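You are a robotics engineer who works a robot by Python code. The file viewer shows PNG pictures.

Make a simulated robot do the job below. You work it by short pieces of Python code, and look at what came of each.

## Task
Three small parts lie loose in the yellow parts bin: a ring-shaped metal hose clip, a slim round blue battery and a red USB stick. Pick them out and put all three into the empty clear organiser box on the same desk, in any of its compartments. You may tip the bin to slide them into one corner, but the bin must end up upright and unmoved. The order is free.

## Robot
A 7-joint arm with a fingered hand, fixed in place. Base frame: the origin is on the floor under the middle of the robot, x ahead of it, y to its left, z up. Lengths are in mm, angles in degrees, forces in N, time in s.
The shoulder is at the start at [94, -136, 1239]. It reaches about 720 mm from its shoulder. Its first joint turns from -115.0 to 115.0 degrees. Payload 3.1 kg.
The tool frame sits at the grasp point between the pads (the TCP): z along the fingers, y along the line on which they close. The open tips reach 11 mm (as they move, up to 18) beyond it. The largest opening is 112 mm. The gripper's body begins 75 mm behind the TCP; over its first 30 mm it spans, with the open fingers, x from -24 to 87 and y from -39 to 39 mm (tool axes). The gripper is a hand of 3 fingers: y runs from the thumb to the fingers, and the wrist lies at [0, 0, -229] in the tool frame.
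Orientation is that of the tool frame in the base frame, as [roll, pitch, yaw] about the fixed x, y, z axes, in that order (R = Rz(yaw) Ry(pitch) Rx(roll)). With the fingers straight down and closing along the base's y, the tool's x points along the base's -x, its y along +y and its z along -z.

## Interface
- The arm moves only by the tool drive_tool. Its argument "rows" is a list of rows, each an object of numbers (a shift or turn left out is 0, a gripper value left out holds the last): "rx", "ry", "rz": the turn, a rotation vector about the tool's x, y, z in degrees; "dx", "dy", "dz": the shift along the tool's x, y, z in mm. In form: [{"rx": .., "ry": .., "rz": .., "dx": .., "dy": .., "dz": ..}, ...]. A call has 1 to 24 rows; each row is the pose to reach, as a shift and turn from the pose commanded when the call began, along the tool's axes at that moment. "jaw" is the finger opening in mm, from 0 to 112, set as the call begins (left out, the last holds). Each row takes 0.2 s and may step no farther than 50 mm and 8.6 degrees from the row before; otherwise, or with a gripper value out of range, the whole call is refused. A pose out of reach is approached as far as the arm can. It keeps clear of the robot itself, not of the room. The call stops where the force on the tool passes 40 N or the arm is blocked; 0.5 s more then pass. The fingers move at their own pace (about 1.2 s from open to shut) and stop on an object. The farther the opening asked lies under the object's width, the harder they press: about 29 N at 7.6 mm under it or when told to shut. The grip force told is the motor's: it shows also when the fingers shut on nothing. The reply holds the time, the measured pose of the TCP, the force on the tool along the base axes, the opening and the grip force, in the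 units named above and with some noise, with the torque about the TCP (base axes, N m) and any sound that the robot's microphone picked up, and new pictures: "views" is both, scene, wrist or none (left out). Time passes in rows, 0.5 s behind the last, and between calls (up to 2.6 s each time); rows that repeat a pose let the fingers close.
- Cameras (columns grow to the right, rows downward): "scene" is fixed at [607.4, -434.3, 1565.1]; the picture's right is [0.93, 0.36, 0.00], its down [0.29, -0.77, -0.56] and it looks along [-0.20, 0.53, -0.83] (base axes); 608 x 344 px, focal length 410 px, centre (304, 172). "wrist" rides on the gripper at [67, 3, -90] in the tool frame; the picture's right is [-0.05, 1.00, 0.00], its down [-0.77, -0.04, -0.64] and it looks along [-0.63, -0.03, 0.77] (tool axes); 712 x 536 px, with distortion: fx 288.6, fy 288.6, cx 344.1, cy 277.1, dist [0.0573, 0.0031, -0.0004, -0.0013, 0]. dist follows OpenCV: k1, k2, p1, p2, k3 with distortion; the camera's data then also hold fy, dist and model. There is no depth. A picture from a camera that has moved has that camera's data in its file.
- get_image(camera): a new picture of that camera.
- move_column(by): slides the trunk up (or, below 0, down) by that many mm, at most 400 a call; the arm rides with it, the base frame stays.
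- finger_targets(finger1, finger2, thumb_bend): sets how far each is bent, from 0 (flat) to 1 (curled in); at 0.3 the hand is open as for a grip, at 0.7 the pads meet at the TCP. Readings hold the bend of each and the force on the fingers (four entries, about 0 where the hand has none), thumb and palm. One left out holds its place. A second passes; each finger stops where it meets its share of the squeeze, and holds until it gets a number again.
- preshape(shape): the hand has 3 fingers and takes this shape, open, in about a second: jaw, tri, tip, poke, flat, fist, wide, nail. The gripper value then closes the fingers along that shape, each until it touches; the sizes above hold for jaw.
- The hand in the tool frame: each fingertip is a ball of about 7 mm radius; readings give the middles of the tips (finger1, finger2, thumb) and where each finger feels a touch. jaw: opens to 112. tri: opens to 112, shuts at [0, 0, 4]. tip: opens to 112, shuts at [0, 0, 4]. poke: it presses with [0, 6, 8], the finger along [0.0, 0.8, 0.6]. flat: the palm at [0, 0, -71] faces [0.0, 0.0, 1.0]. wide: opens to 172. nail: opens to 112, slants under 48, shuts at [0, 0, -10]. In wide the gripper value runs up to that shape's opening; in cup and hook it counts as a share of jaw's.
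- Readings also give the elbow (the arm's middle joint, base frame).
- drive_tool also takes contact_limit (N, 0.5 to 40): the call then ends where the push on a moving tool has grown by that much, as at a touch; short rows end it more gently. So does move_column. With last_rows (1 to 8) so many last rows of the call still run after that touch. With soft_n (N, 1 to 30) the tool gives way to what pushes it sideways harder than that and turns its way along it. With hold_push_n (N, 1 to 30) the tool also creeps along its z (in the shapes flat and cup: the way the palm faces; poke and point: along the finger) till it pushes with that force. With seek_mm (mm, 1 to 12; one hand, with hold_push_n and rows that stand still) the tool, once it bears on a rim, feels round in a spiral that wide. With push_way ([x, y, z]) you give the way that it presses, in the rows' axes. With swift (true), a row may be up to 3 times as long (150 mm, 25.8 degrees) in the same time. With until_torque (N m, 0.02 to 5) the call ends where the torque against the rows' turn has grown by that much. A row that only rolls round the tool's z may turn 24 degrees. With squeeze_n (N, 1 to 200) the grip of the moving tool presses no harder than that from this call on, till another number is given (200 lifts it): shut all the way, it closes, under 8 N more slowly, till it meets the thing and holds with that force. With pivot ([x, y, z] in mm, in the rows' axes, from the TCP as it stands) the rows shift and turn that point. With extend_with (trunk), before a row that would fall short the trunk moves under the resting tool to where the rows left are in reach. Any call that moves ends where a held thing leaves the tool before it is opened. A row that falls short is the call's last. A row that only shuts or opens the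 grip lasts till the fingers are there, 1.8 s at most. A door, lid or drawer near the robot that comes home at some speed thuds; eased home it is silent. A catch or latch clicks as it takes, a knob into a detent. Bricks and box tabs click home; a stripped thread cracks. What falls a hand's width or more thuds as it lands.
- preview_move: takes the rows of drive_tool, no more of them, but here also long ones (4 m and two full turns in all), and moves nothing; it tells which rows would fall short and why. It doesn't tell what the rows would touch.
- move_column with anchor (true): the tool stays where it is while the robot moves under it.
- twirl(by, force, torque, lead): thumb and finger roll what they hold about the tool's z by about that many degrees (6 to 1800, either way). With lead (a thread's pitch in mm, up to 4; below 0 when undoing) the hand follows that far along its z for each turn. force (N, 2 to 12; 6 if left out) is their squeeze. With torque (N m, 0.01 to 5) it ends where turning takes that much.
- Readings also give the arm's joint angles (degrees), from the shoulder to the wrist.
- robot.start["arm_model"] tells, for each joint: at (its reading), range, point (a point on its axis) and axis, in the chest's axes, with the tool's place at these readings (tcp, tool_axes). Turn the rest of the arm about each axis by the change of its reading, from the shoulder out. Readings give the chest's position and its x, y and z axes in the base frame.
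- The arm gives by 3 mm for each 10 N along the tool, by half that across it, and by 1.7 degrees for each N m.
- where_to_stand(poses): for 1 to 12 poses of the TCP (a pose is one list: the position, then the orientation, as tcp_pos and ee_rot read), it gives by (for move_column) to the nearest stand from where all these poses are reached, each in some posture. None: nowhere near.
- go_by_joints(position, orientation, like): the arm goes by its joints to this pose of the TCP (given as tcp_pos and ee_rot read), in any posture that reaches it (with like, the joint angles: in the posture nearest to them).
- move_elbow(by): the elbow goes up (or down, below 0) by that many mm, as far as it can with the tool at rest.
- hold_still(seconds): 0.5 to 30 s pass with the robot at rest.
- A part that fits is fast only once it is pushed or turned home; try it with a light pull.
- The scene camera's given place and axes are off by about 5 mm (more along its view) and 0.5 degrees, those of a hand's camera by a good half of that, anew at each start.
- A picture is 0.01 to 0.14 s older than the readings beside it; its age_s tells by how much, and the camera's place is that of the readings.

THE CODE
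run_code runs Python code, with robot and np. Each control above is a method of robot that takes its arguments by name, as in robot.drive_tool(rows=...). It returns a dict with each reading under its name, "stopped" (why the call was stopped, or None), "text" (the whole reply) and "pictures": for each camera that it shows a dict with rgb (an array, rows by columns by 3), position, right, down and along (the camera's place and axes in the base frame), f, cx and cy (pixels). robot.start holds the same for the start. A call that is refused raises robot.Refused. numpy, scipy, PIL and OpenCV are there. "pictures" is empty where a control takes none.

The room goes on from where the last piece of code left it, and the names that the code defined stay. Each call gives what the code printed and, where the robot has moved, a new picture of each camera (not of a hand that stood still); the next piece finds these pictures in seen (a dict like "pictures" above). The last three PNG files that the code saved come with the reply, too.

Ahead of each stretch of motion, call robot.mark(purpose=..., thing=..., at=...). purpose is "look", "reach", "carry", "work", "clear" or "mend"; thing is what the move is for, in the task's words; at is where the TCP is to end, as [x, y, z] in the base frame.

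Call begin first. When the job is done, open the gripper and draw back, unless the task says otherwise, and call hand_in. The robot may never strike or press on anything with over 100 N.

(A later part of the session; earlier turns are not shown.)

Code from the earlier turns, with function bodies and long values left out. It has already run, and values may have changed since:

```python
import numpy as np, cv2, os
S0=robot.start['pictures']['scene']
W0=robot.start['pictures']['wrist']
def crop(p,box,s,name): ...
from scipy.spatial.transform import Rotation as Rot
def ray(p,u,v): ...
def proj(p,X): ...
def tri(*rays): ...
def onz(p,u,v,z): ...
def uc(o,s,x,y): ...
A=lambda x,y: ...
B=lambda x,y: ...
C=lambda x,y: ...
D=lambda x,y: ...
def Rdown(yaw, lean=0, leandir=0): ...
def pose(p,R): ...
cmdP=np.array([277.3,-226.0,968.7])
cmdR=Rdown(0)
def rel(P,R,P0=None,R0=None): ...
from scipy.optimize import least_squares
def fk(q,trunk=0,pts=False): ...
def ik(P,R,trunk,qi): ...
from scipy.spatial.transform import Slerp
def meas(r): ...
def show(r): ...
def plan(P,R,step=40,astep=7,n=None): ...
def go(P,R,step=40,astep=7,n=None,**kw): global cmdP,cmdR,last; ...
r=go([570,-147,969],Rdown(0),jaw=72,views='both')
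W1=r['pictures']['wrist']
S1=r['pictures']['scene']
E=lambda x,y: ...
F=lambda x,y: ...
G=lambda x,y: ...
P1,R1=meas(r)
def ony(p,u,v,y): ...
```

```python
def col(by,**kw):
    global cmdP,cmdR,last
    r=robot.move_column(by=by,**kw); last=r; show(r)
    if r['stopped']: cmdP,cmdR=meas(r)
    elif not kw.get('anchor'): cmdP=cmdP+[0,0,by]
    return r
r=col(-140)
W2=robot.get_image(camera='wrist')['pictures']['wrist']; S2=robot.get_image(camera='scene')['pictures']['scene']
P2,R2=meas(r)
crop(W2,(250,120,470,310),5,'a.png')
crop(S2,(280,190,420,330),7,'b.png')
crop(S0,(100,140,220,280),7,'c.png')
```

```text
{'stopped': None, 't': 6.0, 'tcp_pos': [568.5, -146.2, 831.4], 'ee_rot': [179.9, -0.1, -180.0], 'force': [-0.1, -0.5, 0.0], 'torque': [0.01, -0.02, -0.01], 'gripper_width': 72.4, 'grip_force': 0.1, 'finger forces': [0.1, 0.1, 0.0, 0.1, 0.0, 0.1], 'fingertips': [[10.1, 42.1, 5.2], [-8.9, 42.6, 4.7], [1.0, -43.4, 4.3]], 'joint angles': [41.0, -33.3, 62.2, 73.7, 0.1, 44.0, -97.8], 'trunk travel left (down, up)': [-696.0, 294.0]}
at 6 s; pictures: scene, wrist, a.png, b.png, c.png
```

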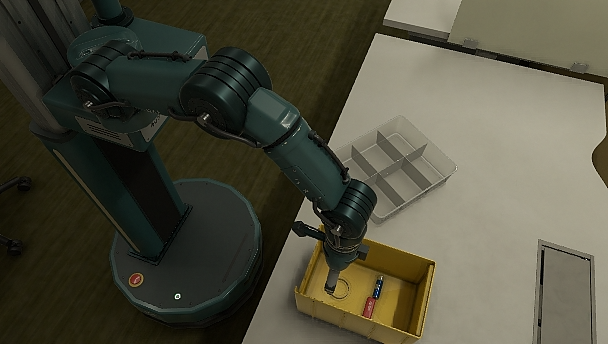

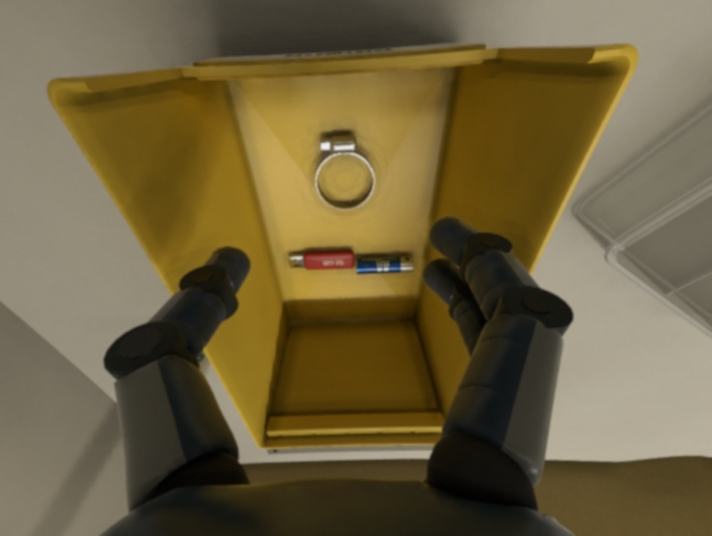

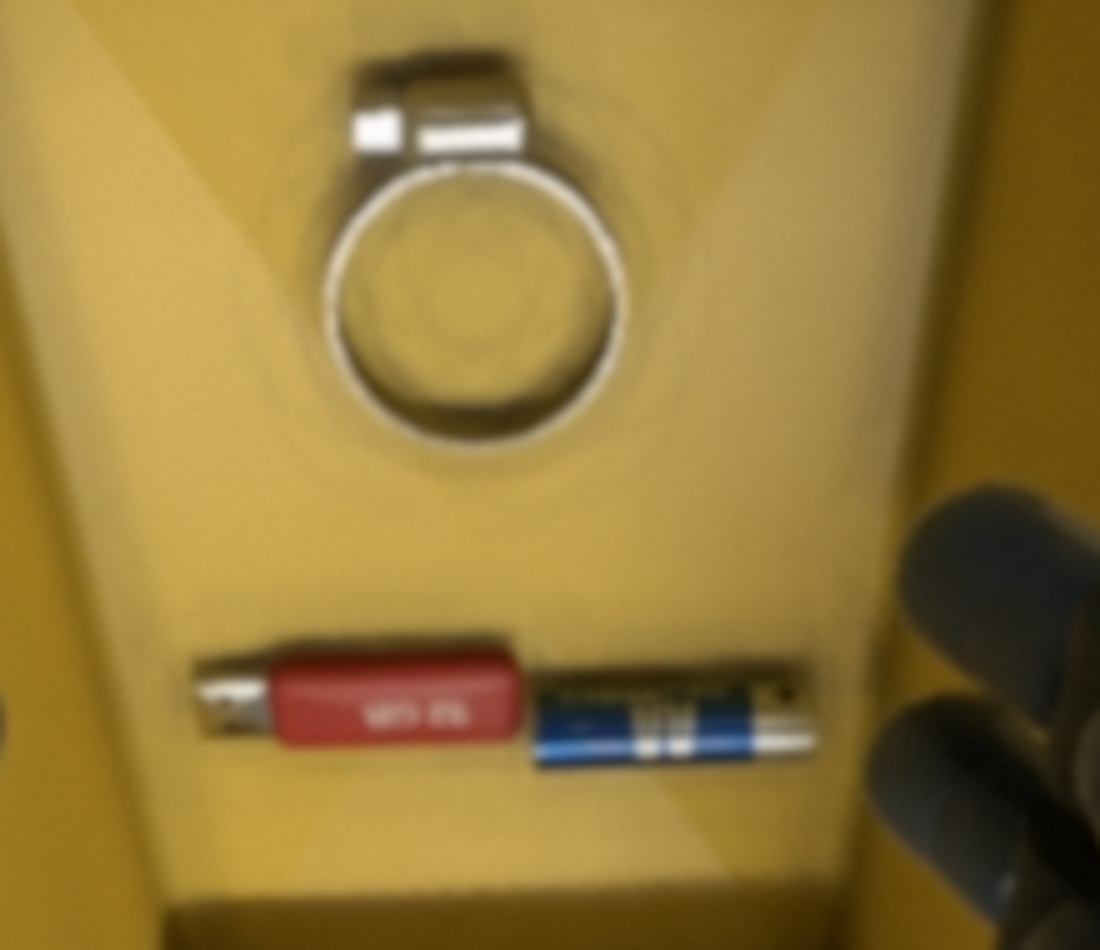

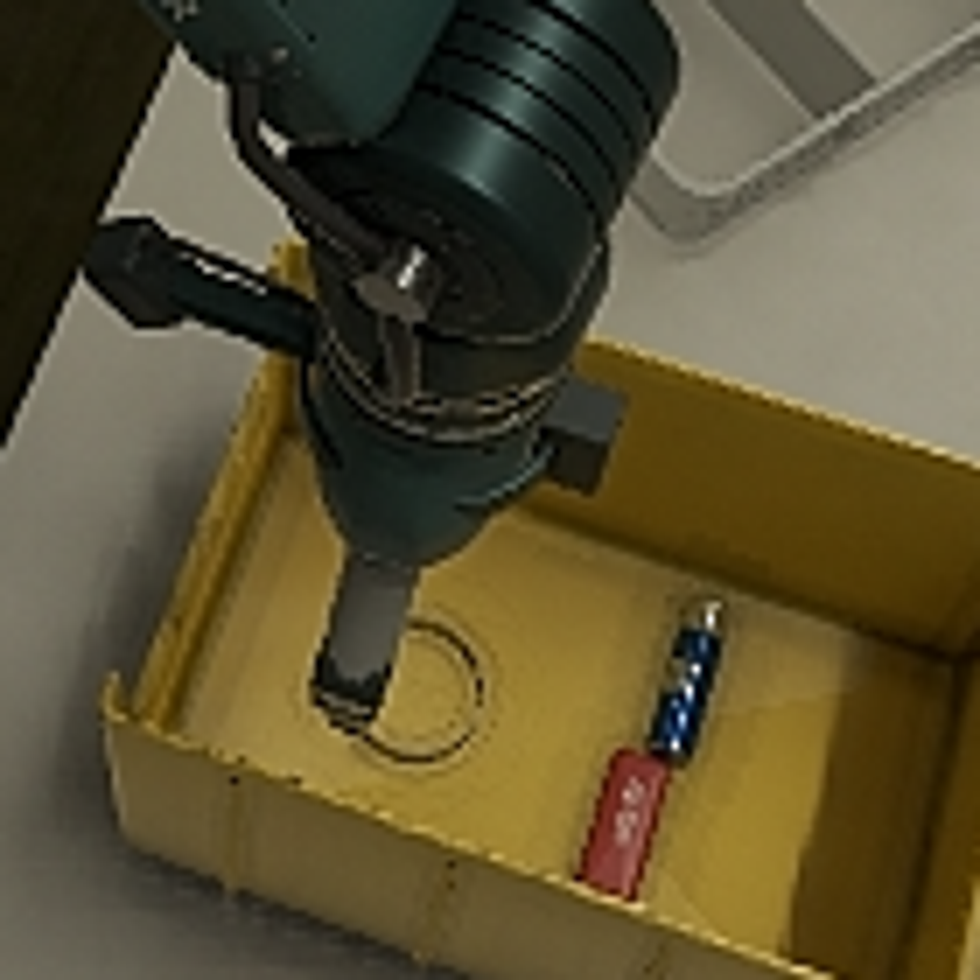

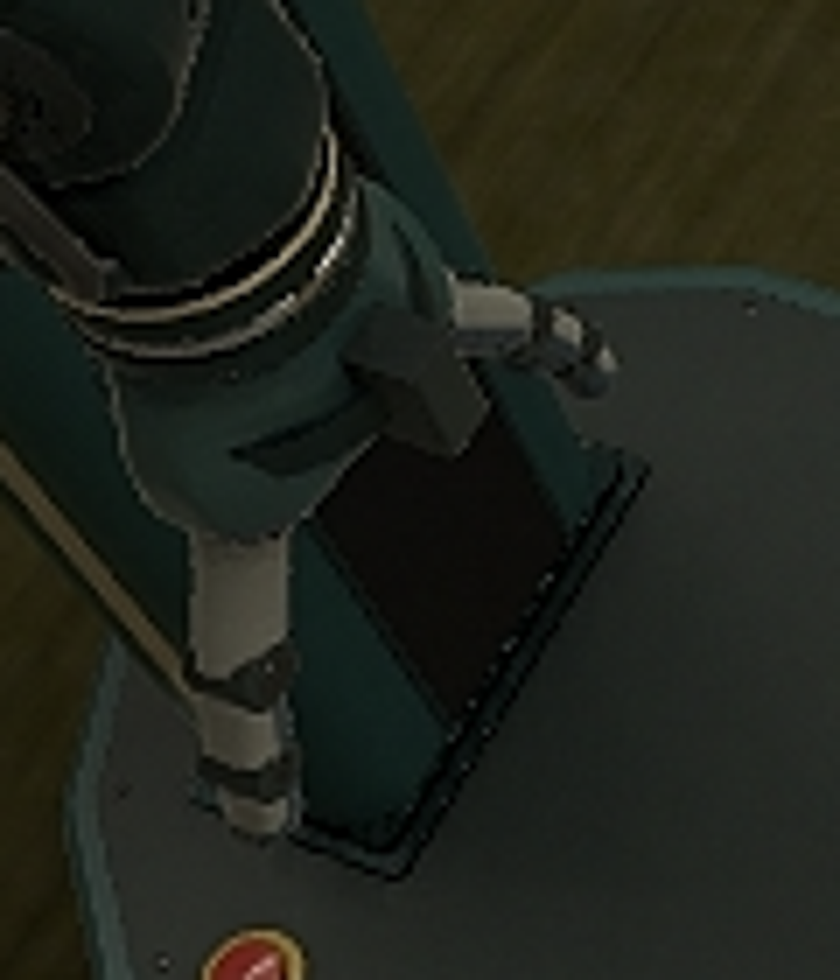

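```python
H=lambda x,y:uc((250,120),5,x,y); I=lambda x,y:uc((280,190),7,x,y); J=lambda x,y:uc((100,140),7,x,y)
P0,R0=meas(robot.start)
def tr_(rr,P,R): return R.inv().apply(rr[0]-P),R.inv().apply(rr[1])
for n,j,f,i in [('blk top y+',(452,327),(825,435),(627,400)),('blk top y-',(412,382),(808,490),(612,442)),('blk bot y-',(455,457),(780,575),(592,493)),('thumb',(256,815),(440,905),(345,712))]:
    print(n,*tri(tr_(ray(S0,*J(*j)),P0,R0),tr_(ray(S1,*F(*f)),P1,R1),tr_(ray(S2,*I(*i)),P2,R2)))
for n,h,e,c in [('bat tip',(818,722),(865,900),(582,565)),('usb tip',(197,698),(160,878),(228,543)),('usb end',(522,698),(527,872),(413,548)),('ring far',(475,447),(475,545),(410,438))]:
    print(n,*tri(ray(W2,*H(*h)),ray(W1,*E(*e))),*tri(ray(W2,*H(*h)),ray(W0,*C(*c))))
print('ring l',*tri(ray(W2,*H(331,305)),ray(W1,*E(319,375))))
print('ring r',*tri(ray(W2,*H(621,300)),ray(W1,*E(627,370))))
print('ring near',*tri(ray(W2,*H(474,166)),ray(W1,*E(470,203))))
print('front top y+',*tri(ray(W2,636,47),ray(W1,*G(997,60))))
print('front top y-',*tri(ray(W2,49,83),ray(W1,*G(48,120))))
print('back top y-',*tri(ray(W2,260,447),ray(W1,*G(312,1152))))
for z in (720,724,728):
    pts=np.array([onz(W2,*H(*h),z) for h in [(326,305),(626,300),(475,452),(474,161)]]); print(z,pts.tolist())
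print(onz(W2,*H(475,447),724), [onz(W2,*H(475,405),z) for z in (712,715,718)])
```

```text
blk top y+ [ -39.37    7.32 -113.03] [0.2, 1.3, 1.1]
blk top y- [ -39.27   -5.68 -114.71] [1.6, 1.6, 0.8]
blk bot y- [-38.82  -5.58 -83.84] [1.2, 1.4, 0.4]
thumb [  1.87 -58.04  -6.8 ] [11.7, 5.6, 6.2]
bat tip [657.9  -88.8  715.23] [0.5, 0.5] [653.85 -90.86 720.79] [0.1, 0.1]
usb tip [ 650.16 -198.58  712.23] [0.5, 0.5] [ 650.82 -199.41  711.21] [0.1, 0.1]
usb end [ 650.92 -141.15  714.5 ] [0.3, 0.3] [ 650.74 -141.8   715.03] [0.4, 0.4]
ring far [ 602.57 -147.08  715.37] [0.5, 0.5] [ 603.75 -146.72  712.04] [1.0, 1.0]
ring l [ 580.62 -167.07  713.36] [0.4, 0.4]
ring r [ 582.68 -125.07  710.63] [0.1, 0.1]
ring near [ 560.87 -145.52  718.84] [0.3, 0.3]
front top y+ [510.34 -72.86 826.89] [0.1, 0.1]
front top y- [ 510.63 -217.22  829.79] [0.1, 0.1]
back top y- [ 739.24 -217.38  829.62] [0.1, 0.1]
720 [[577.9603869928417, -167.3569983241371, 720.0], [579.151234262395, -125.31122308086191, 720.0], [601.0893942130612, -147.48231892635346, 720.0], [559.9045625502547, -145.73124521930876, 720.0]]
724 [[576.4464779346883, -166.8735504253003, 724.0], [577.6135913274195, -125.66575774791, 724.0], [599.114518394166, -147.39497824022783, 724.0], [558.7505104814903, -145.6788038596813, 724.0]]
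728 [[574.9325688765351, -166.39010252646347, 728.0], [576.0759483924439, -126.02029241495809, 728.0], [597.139642575271, -147.3076375541022, 728.0], [557.596458412726, -145.6263625000538, 728.0]]
[ 598.32 -147.36  724.  ] [array([ 597.28, -147.3 ,  712.  ]), array([ 595.91, -147.24,  715.  ]), array([ 594.54, -147.18,  718.  ])]
at 6 s; pictures: none, as the robot has not moved
```

```python
rows=plan([580,-146.8,742],Rdown(0),step=25)
print(robot.preview_move(rows=rows+[rel([580,-146.8,715],Rdown(0))])['text'])
r=go([580,-146.8,742],Rdown(0),step=25,jaw=60,views='both')
W3=r['pictures']['wrist']; P3,R3=meas(r)
crop(W3,(220,150,480,370),4,'a.png')
```

```text
every row is in reach
fingertips at the last pose, as now bent (base frame): [[569.0, -104.0, 710.0], [589.0, -104.0, 710.0], [579.0, -190.0, 711.0]]
{'stopped': None, 't': 7.4, 'tcp_pos': [581.6, -145.0, 742.3], 'ee_rot': [179.9, -0.2, -179.9], 'force': [0.1, -0.5, 0.0], 'torque': [0.01, 0.01, -0.02], 'gripper_width': 59.8, 'grip_force': 0.1, 'finger forces': [0.1, 0.0, 0.0, 0.0, 0.0, 0.0], 'fingertips': [[10.4, 35.6, 5.2], [-9.1, 35.2, 5.4], [0.1, -36.6, 3.6]], 'joint angles': [35.0, -26.0, 80.9, 59.0, 0.1, 40.2, -99.2], 'trunk travel left (down, up)': [-696.0, 294.0]}
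at 7 s; pictures: scene, wrist, a.png
```

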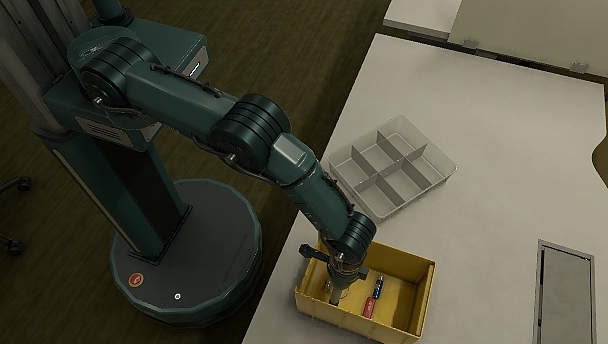

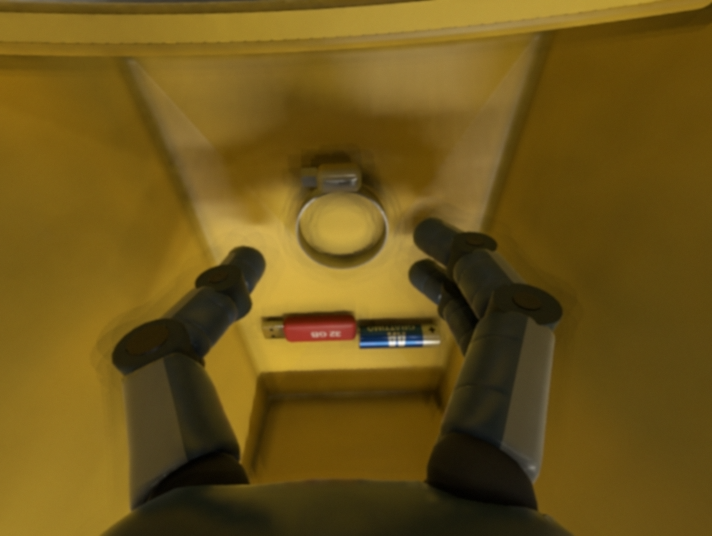

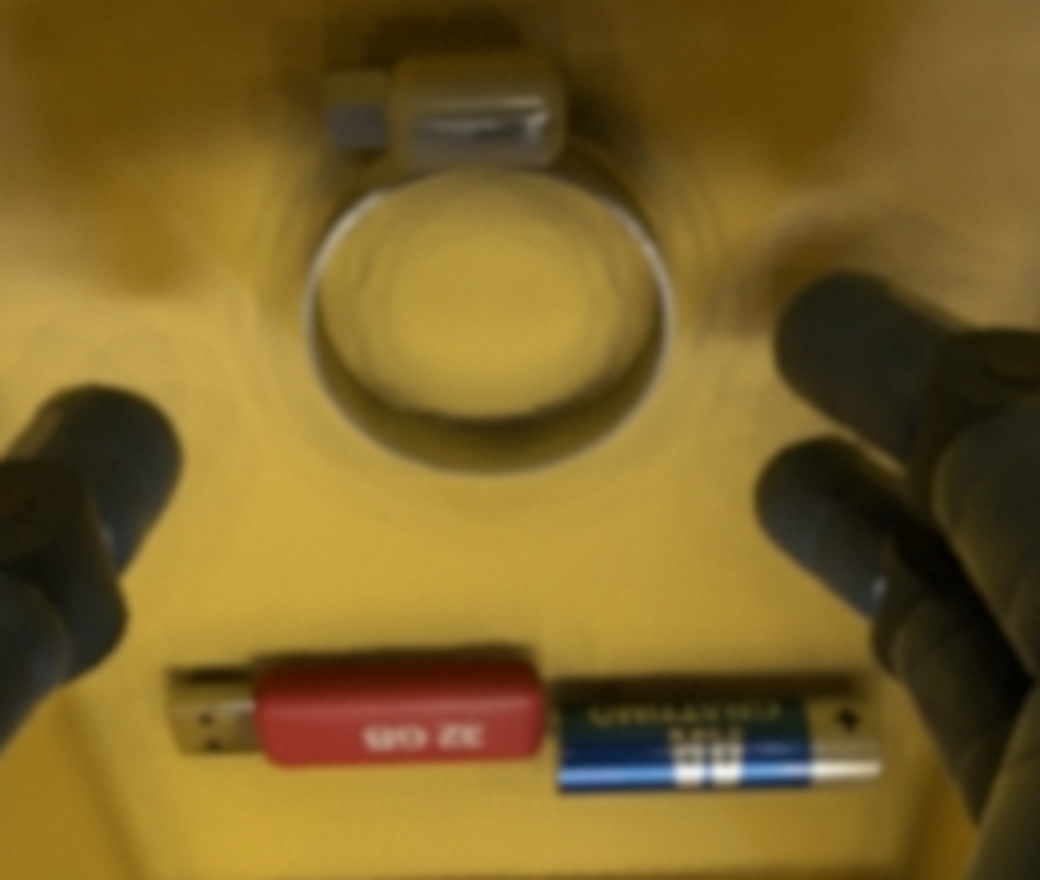

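```python
K=lambda x,y:uc((220,150),4,x,y)
for n,k,h,e,c in [('bat tip',(884,745),(818,722),(865,900),(582,565)),('usb tip',(172,715),(197,698),(160,878),(228,543)),('usb end',(544,710),(522,698),(527,872),(413,548)),('ring far',(490,473),(475,447),(475,545),(410,438))]:
    print(n,*tri(ray(W3,*K(*k)),ray(W2,*H(*h)),ray(W1,*E(*e))),*tri(ray(W3,*K(*k)),ray(W2,*H(*h)),ray(W1,*E(*e)),ray(W0,*C(*c))))
# fit the ring's top edge as a circle in three views
obs=[(W3,[K(*p) for p in [(310,320),(325,260),(380,195),(600,197),(655,260),(671,320),(640,400),(570,455),(490,473),(410,458),(340,405)]]),
     (W2,[H(*p) for p in [(331,305),(350,230),(400,182),(550,182),(600,232),(621,300),(590,390),(475,447),(365,395)]]),
     (W1,[E(*p) for p in [(319,375),(627,370),(475,545),(470,203)]])]
def f(x):
    return [np.linalg.norm(onz(p,*uv,x[2])[:2]-x[:2])-x[3] for p,l in obs for uv in l]
s=least_squares(f,[580,-146,720,21]); print(s.x,s.fun)
for z in (708,711,714,717): print(z,onz(W3,*K(490,420),z))
print((proj(W3,[P3+R3.apply(t) for t in r['fingertips']])-[220,150])*4)
for z in (714,717,720,723):
    print(z,[onz(W3,*K(*k),z).round(1).tolist()[:2] for k in [(258,690),(540,683),(275,767),(535,757),(172,715),(560,740),(884,735)]])
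```

```text
bat tip [656.33 -89.25 718.02] [0.3, 0.8, 0.5] [655.98 -89.62 718.71] [0.4, 0.7, 0.8, 0.8]
usb tip [ 649.39 -198.22  713.78] [0.2, 0.6, 0.4] [ 650.61 -198.92  711.9 ] [0.8, 0.4, 0.7, 0.7]
usb end [ 651.19 -140.99  713.98] [0.3, 0.5, 0.2] [ 651.16 -141.24  714.3 ] [0.6, 0.2, 0.4, 0.9]
ring far [ 601.89 -146.89  717.3 ] [0.3, 0.7, 0.3] [ 603.51 -146.73  713.24] [1.3, 0.9, 0.3, 1.3]
[ 581.25 -145.99  717.89   20.38] [-0.47 -0.82 -0.74 -0.27  0.11  0.61  0.19 -0.05 -0.03 -0.01 -0.16  0.67
  0.91  0.59  0.03 -0.17 -0.18 -0.61 -0.27  0.23  0.06  0.32  0.23 -0.17]
708 [ 600.42 -146.54  708.  ]
711 [ 598.33 -146.42  711.  ]
714 [ 596.24 -146.3   714.  ]
717 [ 594.16 -146.18  717.  ]
[[864.83 325.07]
 [831.09 486.02]
 [129.69 451.44]]
714 [[644.4, -183.9], [644.9, -141.1], [662.8, -184.4], [662.4, -142.3], [649.4, -198.1], [658.4, -138.3], [659.2, -87.5]]
717 [[641.1, -182.9], [641.6, -141.2], [659.0, -183.3], [658.6, -142.3], [646.0, -196.6], [654.7, -138.4], [655.5, -88.9]]
720 [[637.8, -181.8], [638.3, -141.2], [655.3, -182.2], [654.9, -142.3], [642.5, -195.2], [651.0, -138.4], [651.9, -90.2]]
723 [[634.5, -180.7], [635.0, -141.2], [651.5, -181.1], [651.1, -142.3], [639.1, -193.8], [647.4, -138.5], [648.2, -91.6]]
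at 7 s; pictures: none, as the robot has not moved
```

```python
zs=[737,732,728]+list(np.arange(726.5,711,-1.5))
rows=[rel([579.3,-146.4,z],Rdown(0)) for z in zs]
r=robot.drive_tool(rows=rows,contact_limit=2.5,views='wrist'); show(r); print(r['text'])
cmdP,cmdR=meas(r)
```

```text
{'stopped': "stopped in row 10: the force on the tool changed by as much as was asked; the commanded pose now lies on the row's line, as far along as the tool got", 't': 9.9, 'tcp_pos': [580.2, -144.4, 720.7], 'ee_rot': [179.9, -0.1, -179.9], 'force': [-0.2, 0.1, 0.6], 'torque': [0.02, 0.0, -0.02], 'gripper_width': 60.3, 'grip_force': 0.1, 'finger forces': [0.0, 0.2, 0.1, 0.1, 0.1, 0.0], 'fingertips': [[10.2, 36.9, 4.7], [-9.6, 37.3, 3.6], [0.1, -36.6, 3.6]], 'joint angles': [33.7, -24.2, 85.3, 55.5, 0.2, 39.3, -99.7], 'trunk travel left (down, up)': [-697.0, 293.0]}
t: 9.9
tcp_pos: [580.2, -144.4, 720.7]
ee_rot: [179.9, -0.1, -179.9]
force: [-0.2, 0.1, 0.6]
torque: [0.02, 0.0, -0.02]
gripper_width: 60.3
grip_force: 0.1
shape: jaw
bend: [0.49, 0.49, 0.48]
finger forces: [0.0, 0.2, 0.1, 0.1, 0.1, 0.0]
fingertips: [[10.2, 36.9, 4.7], [-9.6, 37.3, 3.6], [0.1, -36.6, 3.6]]
joint angles: [33.7, -24.2, 85.3, 55.5, 0.2, 39.3, -99.7]
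elbow: [409.3, -115.6, 1105.5]
joints allow a turn about the tool's z of: [280.0, -70.0]
trunk travel left (down, up): [-697.0, 293.0]
chest position: [2.0, 0.5, 1118.6]
chest axes: [[1.0, 0.0, -0.0021], [0.0, 1.0, 0.0], [0.0021, 0.0, 1.0]]
stopped in row 10: the force on the tool changed by as much as was asked; the commanded pose now lies on the row's line, as far along as the tool got
at 10 s; pictures: scene, wrist
```

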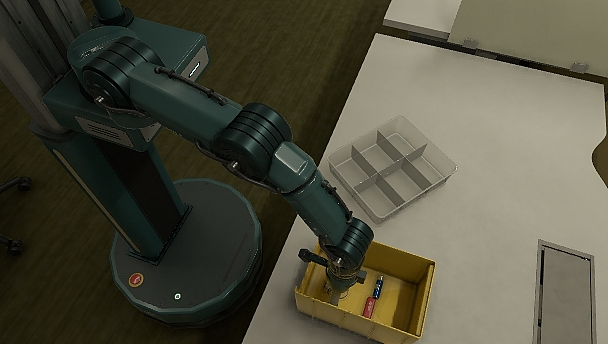

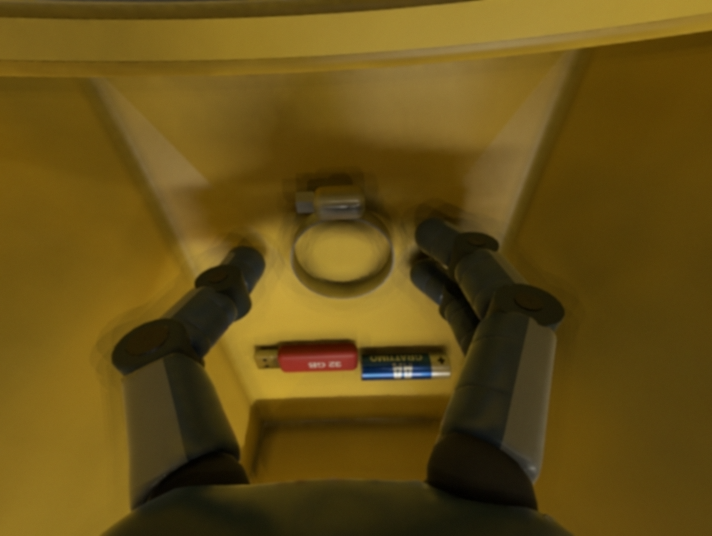

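```python
W4=r['pictures']['wrist']; P4,R4=meas(r)
r=robot.drive_tool(rows=[{'dz':0}]*5,jaw=0,squeeze_n=7,hold_push_n=2,views='wrist'); print(r['text'])
cmdP,cmdR=meas(r)
crop(r['pictures']['wrist'],(220,150,480,370),4,'a.png')
```

```text
t: 12.9
tcp_pos: [579.9, -144.0, 720.5]
ee_rot: [179.9, -0.1, -179.9]
force: [-0.5, 0.7, 2.7]
mean force: [-0.11, 0.85, 2.35]
torque: [0.08, 0.0, 0.03]
gripper_width: 35.6
grip_force: 7.2
shape: jaw
bend: [0.57, 0.57, 0.58]
finger forces: [4.5, 4.2, 0.0, 0.0, 6.8, 0.0]
fingertips: [[10.5, 24.6, 4.0], [-10.0, 25.5, 4.1], [-0.3, -23.9, 3.6]]
touch: [[7.6, 21.6, 6.4], [-9.3, 21.6, 5.8], [-0.9, -18.7, 4.4]]
joint angles: [33.7, -24.1, 85.4, 55.4, 0.2, 39.3, -99.8]
elbow: [412.9, -117.6, 1105.5]
joints allow a turn about the tool's z of: [280.0, -70.0]
trunk travel left (down, up): [-697.0, 293.0]
chest position: [1.6, 0.7, 1118.6]
chest axes: [[1.0, 0.0, -0.0017], [0.0, 1.0, -0.0002], [0.0017, 0.0002, 1.0]]
at 13 s; pictures: scene, wrist, a.png
```

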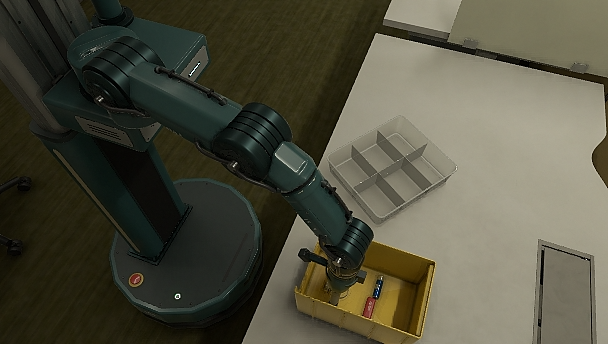

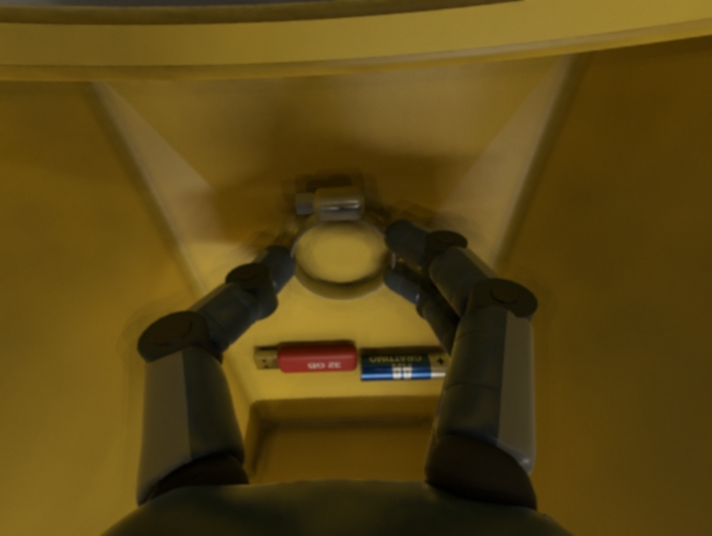

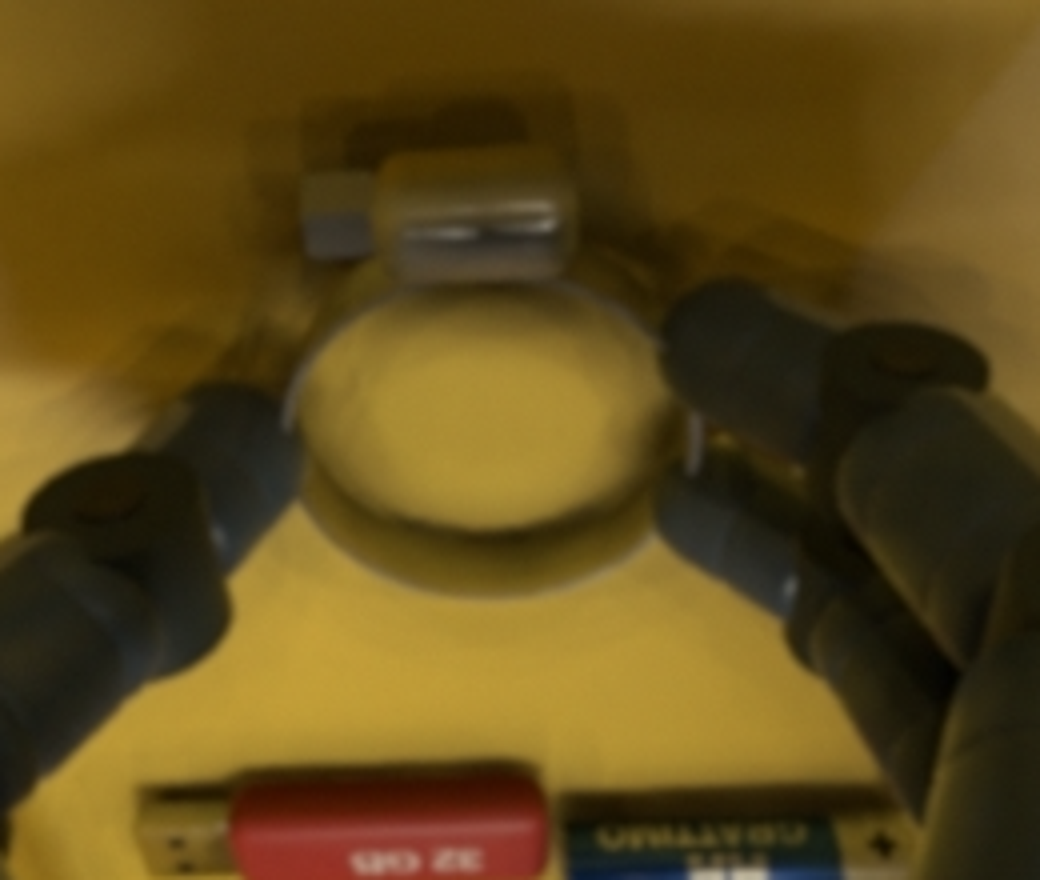

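```python
W5=r['pictures']['wrist']; P5,R5=meas(r)
def toolx(p,P,R,u,v,x):
    o,d=tr_(ray(p,u,v),P,R); return o+d*(x-o[0])/d[0]
for n,p,P,R,l in [('36',W5,P5,R5,[(250,275,7),(227,280,5),(172,332,9),(137,347,6),(146,480,3),(445,240,17),(466,240,15),(503,292,19),(536,302,16),(534,470,13)]),('60',W4,P4,R4,[(221,277,7),(196,281,5),(148,337,9),(112,355,6),(135,490,3),(477,240,17),(497,244,15),(527,297,19),(563,313,16),(543,470,13)])]:
    print(n,[toolx(p,P,R,*a).round(0).tolist() for a in l])
# box from the scene camera + W1
crop(W1,(490,0,712,290),4,'a.png')
```

```text
36 [[7.0, -33.0, -12.0], [5.0, -41.0, -12.0], [9.0, -46.0, -38.0], [6.0, -56.0, -40.0], [3.0, -39.0, -69.0], [17.0, 33.0, -10.0], [15.0, 40.0, -8.0], [19.0, 39.0, -37.0], [16.0, 47.0, -38.0], [13.0, 30.0, -72.0]]
60 [[7.0, -42.0, -12.0], [5.0, -52.0, -11.0], [9.0, -52.0, -39.0], [6.0, -61.0, -42.0], [3.0, -40.0, -71.0], [17.0, 42.0, -11.0], [15.0, 49.0, -11.0], [19.0, 43.0, -39.0], [16.0, 51.0, -42.0], [13.0, 32.0, -72.0]]
at 13 s; pictures: a.png
```

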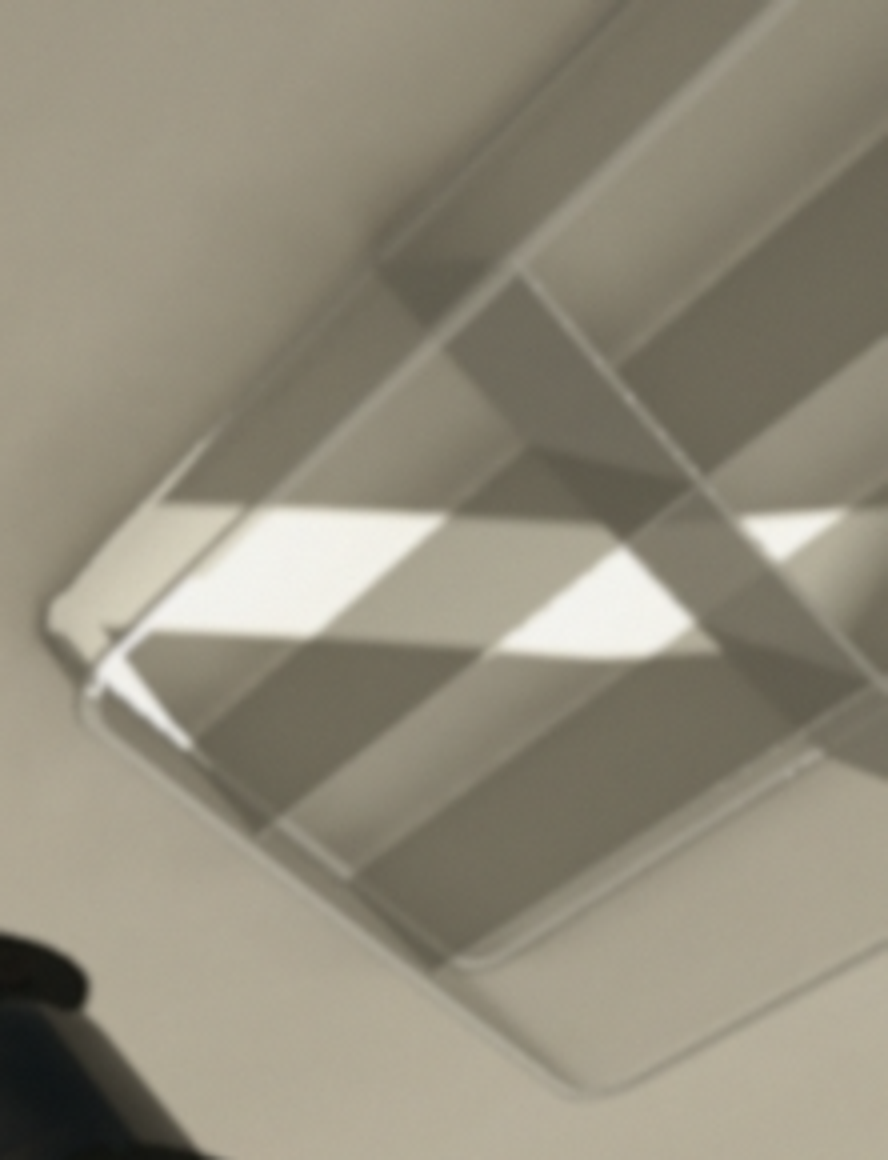

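```python
L=lambda x,y:uc((490,0),4,x,y)
for n,l,d in [('cross1',(703,480),(315,605)),('div end far? c3',(590,1097),(305,985)),('div2 end right',(432,972),(140,880))]:
    print(n,*tri(ray(W1,*L(*l)),ray(W0,*D(*d))))
for z in (752,756):
  print(z)
  for n,l in [('long div start',(517,265)),('cross1',(703,480)),('cross2',(872,683)),('div1 end',(258,833)),('div2 end',(432,972)),('c4',(84,705)),('c3',(590,1097))]:
    print(' ',n,onz(W1,*L(*l),z))
for n,l in [('long div start',(378,262)),('cross1',(528,447)),('div1 end',(190,745)),('div2 end',(350,875)),('c4',(48,615)),('c3',(470,965))]:
    print(n,onz(W1,*L(*l),709))
for n,d in [('c1',(660,222)),('div1 left',(810,355)),('div2 left',(995,510)),('cross1',(315,605))]:
    print(n,onz(W0,*D(*d),754))
```

```text
cross1 [583.72 141.79 754.14] [0.6, 0.6]
div end far? c3 [758.26 213.68 761.21] [1.0, 1.0]
div2 end right [714.39 153.96 752.12] [0.8, 0.8]
752
  long div start [540.49  82.57 752.  ]
  cross1 [584.27 144.64 752.  ]
  cross2 [634.59 212.68 752.  ]
  div1 end [664.81  86.35 752.  ]
  div2 end [714.65 155.2  752.  ]
  c4 [625.02  27.28 752.  ]
  c3 [766.63 226.36 752.  ]
756
  long div start [539.99  79.63 756.  ]
  cross1 [583.2 140.9 756. ]
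  cross2 [632.86 208.05 756.  ]
  div1 end [662.69  83.37 756.  ]
  div2 end [711.88 151.31 756.  ]
  c4 [623.42  25.07 756.  ]
  c3 [763.18 221.55 756.  ]
long div start [542.21  82.72 709.  ]
cross1 [583.99 138.46 709.  ]
div1 end [656.78  86.45 709.  ]
div2 end [704.66 153.22 709.  ]
c4 [615.64  32.57 709.  ]
c3 [742.27 207.64 709.  ]
c1 [460.58 148.96 754.  ]
div1 left [500.06 200.17 754.  ]
div2 left [551.5  268.32 754.  ]
cross1 [583.51 140.99 754.  ]
at 13 s; pictures: none, as the robot has not moved
```

```python
def blend(pts,rad=40):
    pts=[np.array(p,float) for p in pts]; out=[pts[0]]
    for a,b,c in zip(pts,pts[1:],pts[2:]):
        r_=min(rad,np.linalg.norm(b-a)/2,np.linalg.norm(c-b)/2)
        p=b+(a-b)/np.linalg.norm(a-b)*r_; q=b+(c-b)/np.linalg.norm(c-b)*r_
        for t in np.linspace(0,1,12): out.append((1-t)**2*p+2*t*(1-t)*b+t*t*q)
    out.append(pts[-1]); out=np.array(out)
    s=np.r_[0,np.cumsum(np.linalg.norm(np.diff(out,axis=0),axis=1))]
    return out,s
def path(pts,R,turn=(0,1),v0=8,v1=12,vmax=44,acc=8,rad=40,astep=8.0):
    out,s=blend([cmdP]+list(pts),rad); Lt=s[-1]
    rv=(R*cmdR.inv()).as_rotvec(); ang=np.degrees(np.linalg.norm(rv))
    def frac(x):
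        u=np.clip((x/Lt-turn[0])/(turn[1]-turn[0]),0,1); return 0.6*u+0.4*(3*u*u-2*u**3)
    ss=[];x=0
    while x<Lt:
        v=min(vmax,np.sqrt(v0**2+2*acc*x*0.7),np.sqrt(v1**2+2*acc*max(Lt-x-v1*2,0)*0.7))
        while (frac(x+v)-frac(x))*ang>astep: v*=0.95
        x+=v; ss.append(x)
    ss=np.array(ss)*Lt/ss[-1]
    Ps=[np.array([np.interp(x,s,out[:,k]) for k in range(3)]) for x in ss]
    Rs=[Rot.from_rotvec(rv*frac(x))*cmdR for x in ss]
    return Ps,Rs
def run(Ps,Rs,**kw):
    global cmdP,cmdR,last
    r=robot.drive_tool(rows=[rel(P,R) for P,R in zip(Ps,Rs)],**kw); last=r
    if r['stopped']: cmdP,cmdR=meas(r)
    else: cmdP,cmdR=np.array(Ps[-1],float),Rs[-1]
    show(r); return r
Ps,Rs=path([[cmdP[0],cmdP[1],872],[572,20,872],[569,203,800]],Rdown(17),turn=(0.32,1),rad=28)
print(len(Ps),np.array(Ps).round(0).tolist())
pv=robot.preview_move(rows=[rel(P,R) for P,R in zip(Ps,Rs)])['text']; print(pv)
if 'every row' in pv and len(Ps)<=24:
    robot.mark(purpose='carry',thing='hose clip',at=[569,203,733])
    r=run(Ps,Rs,views='both')
    W6=r['pictures']['wrist']; P6,R6=meas(r)
    crop(W6,(130,60,580,400),2,'a.png')
```

```text
18 [[580.0, -144.0, 728.0], [580.0, -144.0, 741.0], [580.0, -144.0, 758.0], [580.0, -144.0, 780.0], [580.0, -144.0, 806.0], [580.0, -144.0, 838.0], [579.0, -130.0, 870.0], [577.0, -88.0, 872.0], [575.0, -44.0, 872.0], [573.0, -0.0, 872.0], [572.0, 42.0, 863.0], [571.0, 81.0, 848.0], [570.0, 115.0, 835.0], [570.0, 143.0, 824.0], [570.0, 165.0, 815.0], [569.0, 181.0, 809.0], [569.0, 192.0, 804.0], [569.0, 203.0, 800.0]]
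every row is in reach
fingertips at the last pose, as now bent (base frame): [[552.0, 223.0, 796.0], [571.0, 229.0, 796.0], [575.0, 179.0, 797.0]]
{'stopped': None, 't': 17.5, 'tcp_pos': [567.9, 202.5, 800.7], 'ee_rot': [-179.9, -0.2, -163.1], 'force': [0.5, 0.0, -0.4], 'torque': [0.02, 0.02, -0.03], 'gripper_width': 34.9, 'grip_force': 4.9, 'finger forces': [2.4, 2.5, 0.0, 0.0, 4.7, 0.0], 'fingertips': [[10.5, 24.6, 4.0], [-10.0, 25.5, 4.1], [0.0, -25.2, 4.7]], 'joint angles': [5.9, -36.2, 72.7, 59.4, 0.0, 47.9, -76.5], 'trunk travel left (down, up)': [-697.0, 293.0]}
at 18 s; pictures: scene, wrist, a.png
```

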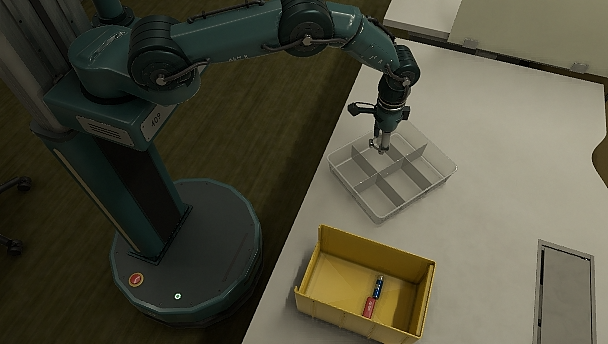

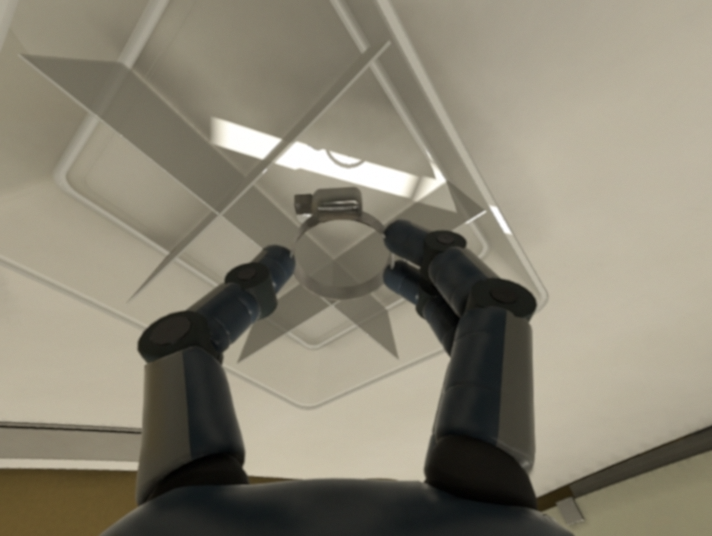

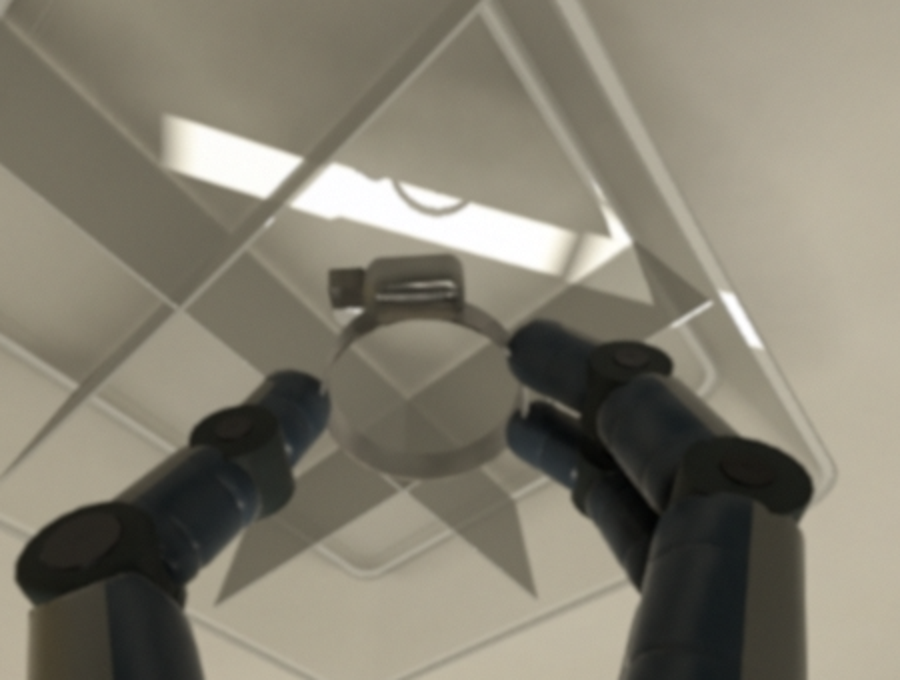

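```python
M=lambda x,y:uc((130,60),2,x,y)
print('cross1',*tri(ray(W6,*M(178,307)),ray(W1,*L(703,480)),ray(W0,*D(315,605))))
print('cross2',*tri(ray(W6,*M(406,486)),ray(W1,*L(872,683))))
print('div1 left',*tri(ray(W6,391,42),ray(W0,*D(810,355))))
print('div2 left',*tri(ray(W6,*M(713,302)),ray(W0,*D(995,510))))
print('long start',*tri(ray(W6,20,55),ray(W1,*L(517,265))))
pts={n:onz(W6,*uv,754) for n,uv in [('cross1',M(178,307)),('cross2',M(406,486)),('d1l',(391,42)),('d2l',M(713,302)),('ls',(20,55)),('d1r',(128,302))]}
for k,v in pts.items(): print(k,v,R6.inv().apply(v-P6))
c=(pts['cross1']+pts['cross2']+pts['d1l']+pts['d2l'])/4; print(c,R6.inv().apply(c-P6))
print((proj(W6,[P6+R6.apply(t) for t in r['fingertips']])-[130,60])*2)
```

```text
cross1 [584.05 141.15 755.1 ] [1.5, 0.8, 1.2]
cross2 [633.94 210.47 754.25] [0.3, 0.3]
div1 left [502.02 202.63 752.12] [0.2, 0.2]
div2 left [553.22 272.34 751.95] [0.9, 0.9]
long start [540.33  79.26 756.65] [0.4, 0.4]
cross1 [586.53 140.34 754.  ] [  0.08 -64.81  46.81]
cross2 [634.63 210.68 754.  ] [-66.39 -11.49  46.49]
d1l [502.22 202.26 754.  ] [62.75 18.95 46.89]
d2l [551.83 271.64 754.  ] [-4.88 70.91 46.56]
ls [541.51  77.12 754.  ] [  61.54 -112.21   47.11]
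d1r [665.27  84.79 754.  ] [ -59.11 -140.85   46.74]
[568.8  206.23 754.  ] [-2.11  3.39 46.69]
[[563.36 344.59]
 [557.42 430.04]
 [306.61 398.76]]
at 18 s; pictures: none, as the robot has not moved
```

```python
tgt=cmdP+cmdR.apply([-1,3,0]); 
Ps=[np.r_[tgt[:2],z] for z in (785,770,755,745,738,733,729,726,724)]
r=run(Ps,[cmdR]*len(Ps),contact_limit=2,views='wrist')
```

```text
{'stopped': None, 't': 21.1, 'tcp_pos': [569.5, 206.2, 723.5], 'ee_rot': [-180.0, -0.2, -163.1], 'force': [-0.3, 0.0, -0.1], 'torque': [0.01, -0.01, 0.01], 'gripper_width': 34.9, 'grip_force': 4.3, 'finger forces': [2.5, 2.9, 0.0, 0.1, 4.6, 0.1], 'fingertips': [[10.5, 24.6, 4.0], [-10.0, 25.5, 4.1], [0.0, -25.2, 4.7]], 'joint angles': [-1.0, -27.8, 88.2, 47.3, 0.0, 44.4, -78.2], 'trunk travel left (down, up)': [-697.0, 293.0]}
at 21 s; pictures: scene, wrist
```

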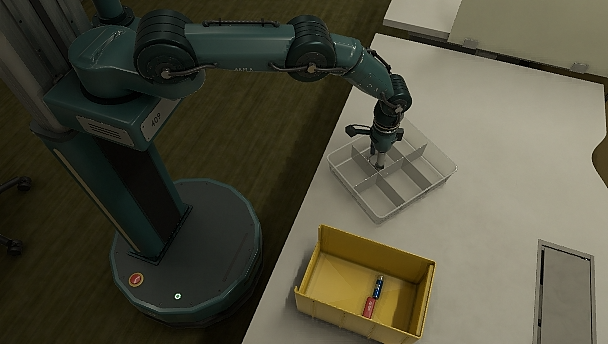

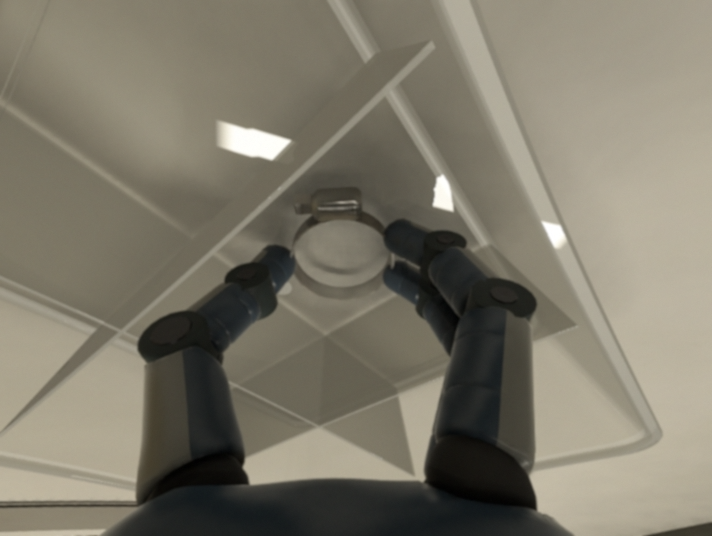

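```python
robot.mark(purpose='clear',thing='hose clip',at=[569,206,805])
Ps=[np.r_[cmdP[:2],z] for z in (724,724,728,738,755,775,793,805)]
r=run(Ps,[cmdR]*len(Ps),jaw=45,views='wrist')
crop(r['pictures']['wrist'],(130,60,580,400),2,'a.png')
if not r['stopped'] and r['grip_force']<1:
    robot.mark(purpose='reach',thing='USB stick',at=[648,-166,708])
    r=robot.preshape(shape='nail'); print(r['text'])
```

```text
{'stopped': None, 't': 23.7, 'tcp_pos': [568.9, 205.9, 804.8], 'ee_rot': [-179.9, -0.1, -163.1], 'force': [0.8, 0.6, 0.5], 'torque': [-0.01, -0.04, -0.01], 'gripper_width': 44.0, 'grip_force': 0.1, 'finger forces': [0.0, 0.1, 0.0, 0.0, 0.1, 0.1], 'fingertips': [[10.3, 29.4, 3.7], [-10.1, 30.3, 3.6], [0.0, -29.7, 3.9]], 'joint angles': [4.5, -34.9, 71.8, 60.0, 0.0, 48.1, -76.5], 'trunk travel left (down, up)': [-697.0, 293.0]}
t: 24.6
tcp_pos: [568.1, 206.6, 803.8]
ee_rot: [-179.9, -0.2, -163.1]
force: [-0.5, 0.3, -0.3]
torque: [-0.01, 0.05, 0.02]
gripper_width: 111.7
grip_force: 0.0
shape: nail
bend: [0.3, 0.3, 0.32]
finger forces: [0.0, 0.0, 0.1, 0.0, 0.1, 0.0]
fingertips: [[10.6, 63.5, 4.6], [-10.0, 61.9, 4.8], [0.2, -60.9, 4.4]]
joint angles: [4.6, -35.0, 71.7, 60.2, 0.0, 48.0, -76.5]
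elbow: [403.4, 106.9, 1162.1]
trunk travel left (down, up): [-697.0, 293.0]
chest position: [2.5, 2.3, 1119.1]
chest axes: [[1.0, 0.0, -0.0021], [0.0, 1.0, -0.0018], [0.0021, 0.0018, 1.0]]
at 25 s; pictures: scene, wrist, a.png
```

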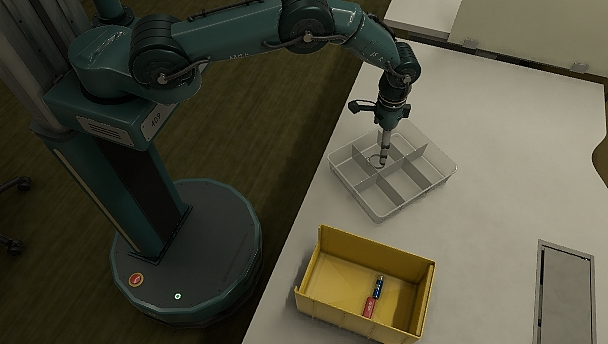

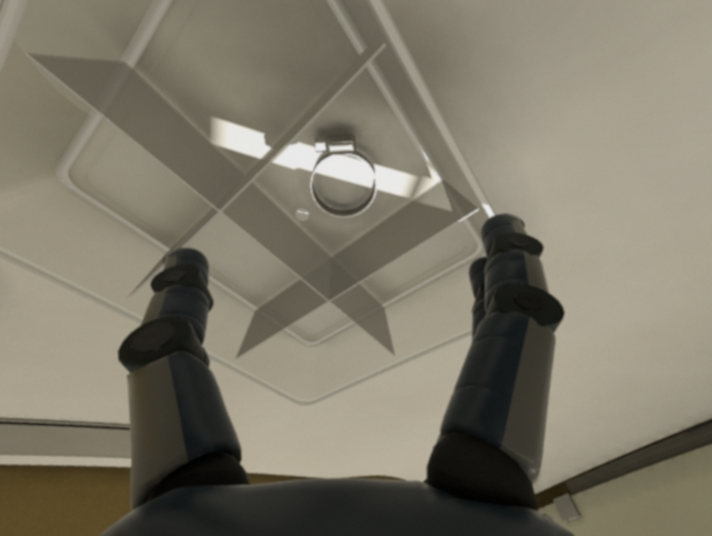

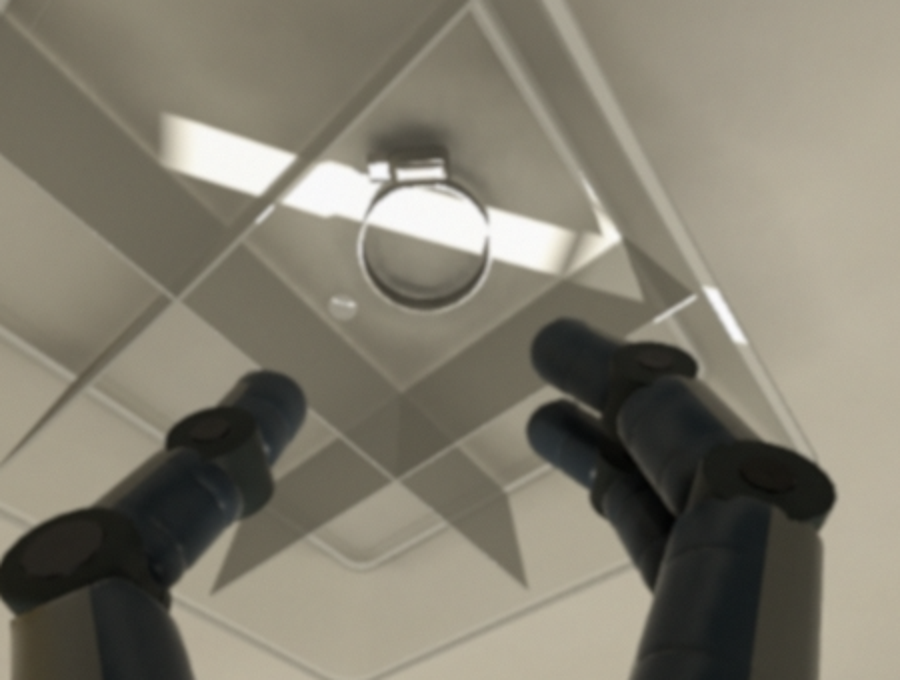

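```python
RU=Rdown(-90,2.5,0)
Ps,Rs=path([[605,20,880],[642,-166,900]],RU,turn=(0,1),v0=15,v1=12,rad=90)
print(len(Ps))
pv=robot.preview_move(rows=[rel(P,R) for P,R in zip(Ps,Rs)])['text']; print(pv)
if 'every row' in pv and len(Ps)<=24:
    r=run(Ps,Rs,jaw=29,views='both')
    W7=r['pictures']['wrist']; P7,R7=meas(r); S7=r['pictures']['scene']
    crop(W7,(200,100,520,380),3,'a.png')
    crop(S7,(320,180,460,330),7,'b.png')
```

```text
18
every row is in reach
fingertips at the last pose, as now bent (base frame): [[704.0, -157.0, 898.0], [703.0, -177.0, 898.0], [579.0, -167.0, 894.0]]
{'stopped': None, 't': 29.2, 'tcp_pos': [641.7, -166.0, 900.3], 'ee_rot': [177.5, 0.3, 90.1], 'force': [-0.7, 1.0, 0.0], 'torque': [0.01, -0.02, 0.02], 'gripper_width': 30.1, 'grip_force': 0.1, 'finger forces': [0.0, 0.0, 0.1, 0.0, 0.1, 0.1], 'fingertips': [[10.0, 21.1, -8.5], [-9.7, 20.5, -9.0], [0.0, -21.6, -11.1]], 'joint angles': [21.7, -7.3, 66.8, 44.9, 0.4, 65.7, -14.7], 'trunk travel left (down, up)': [-697.0, 293.0]}
at 29 s; pictures: scene, wrist, a.png, b.png
```

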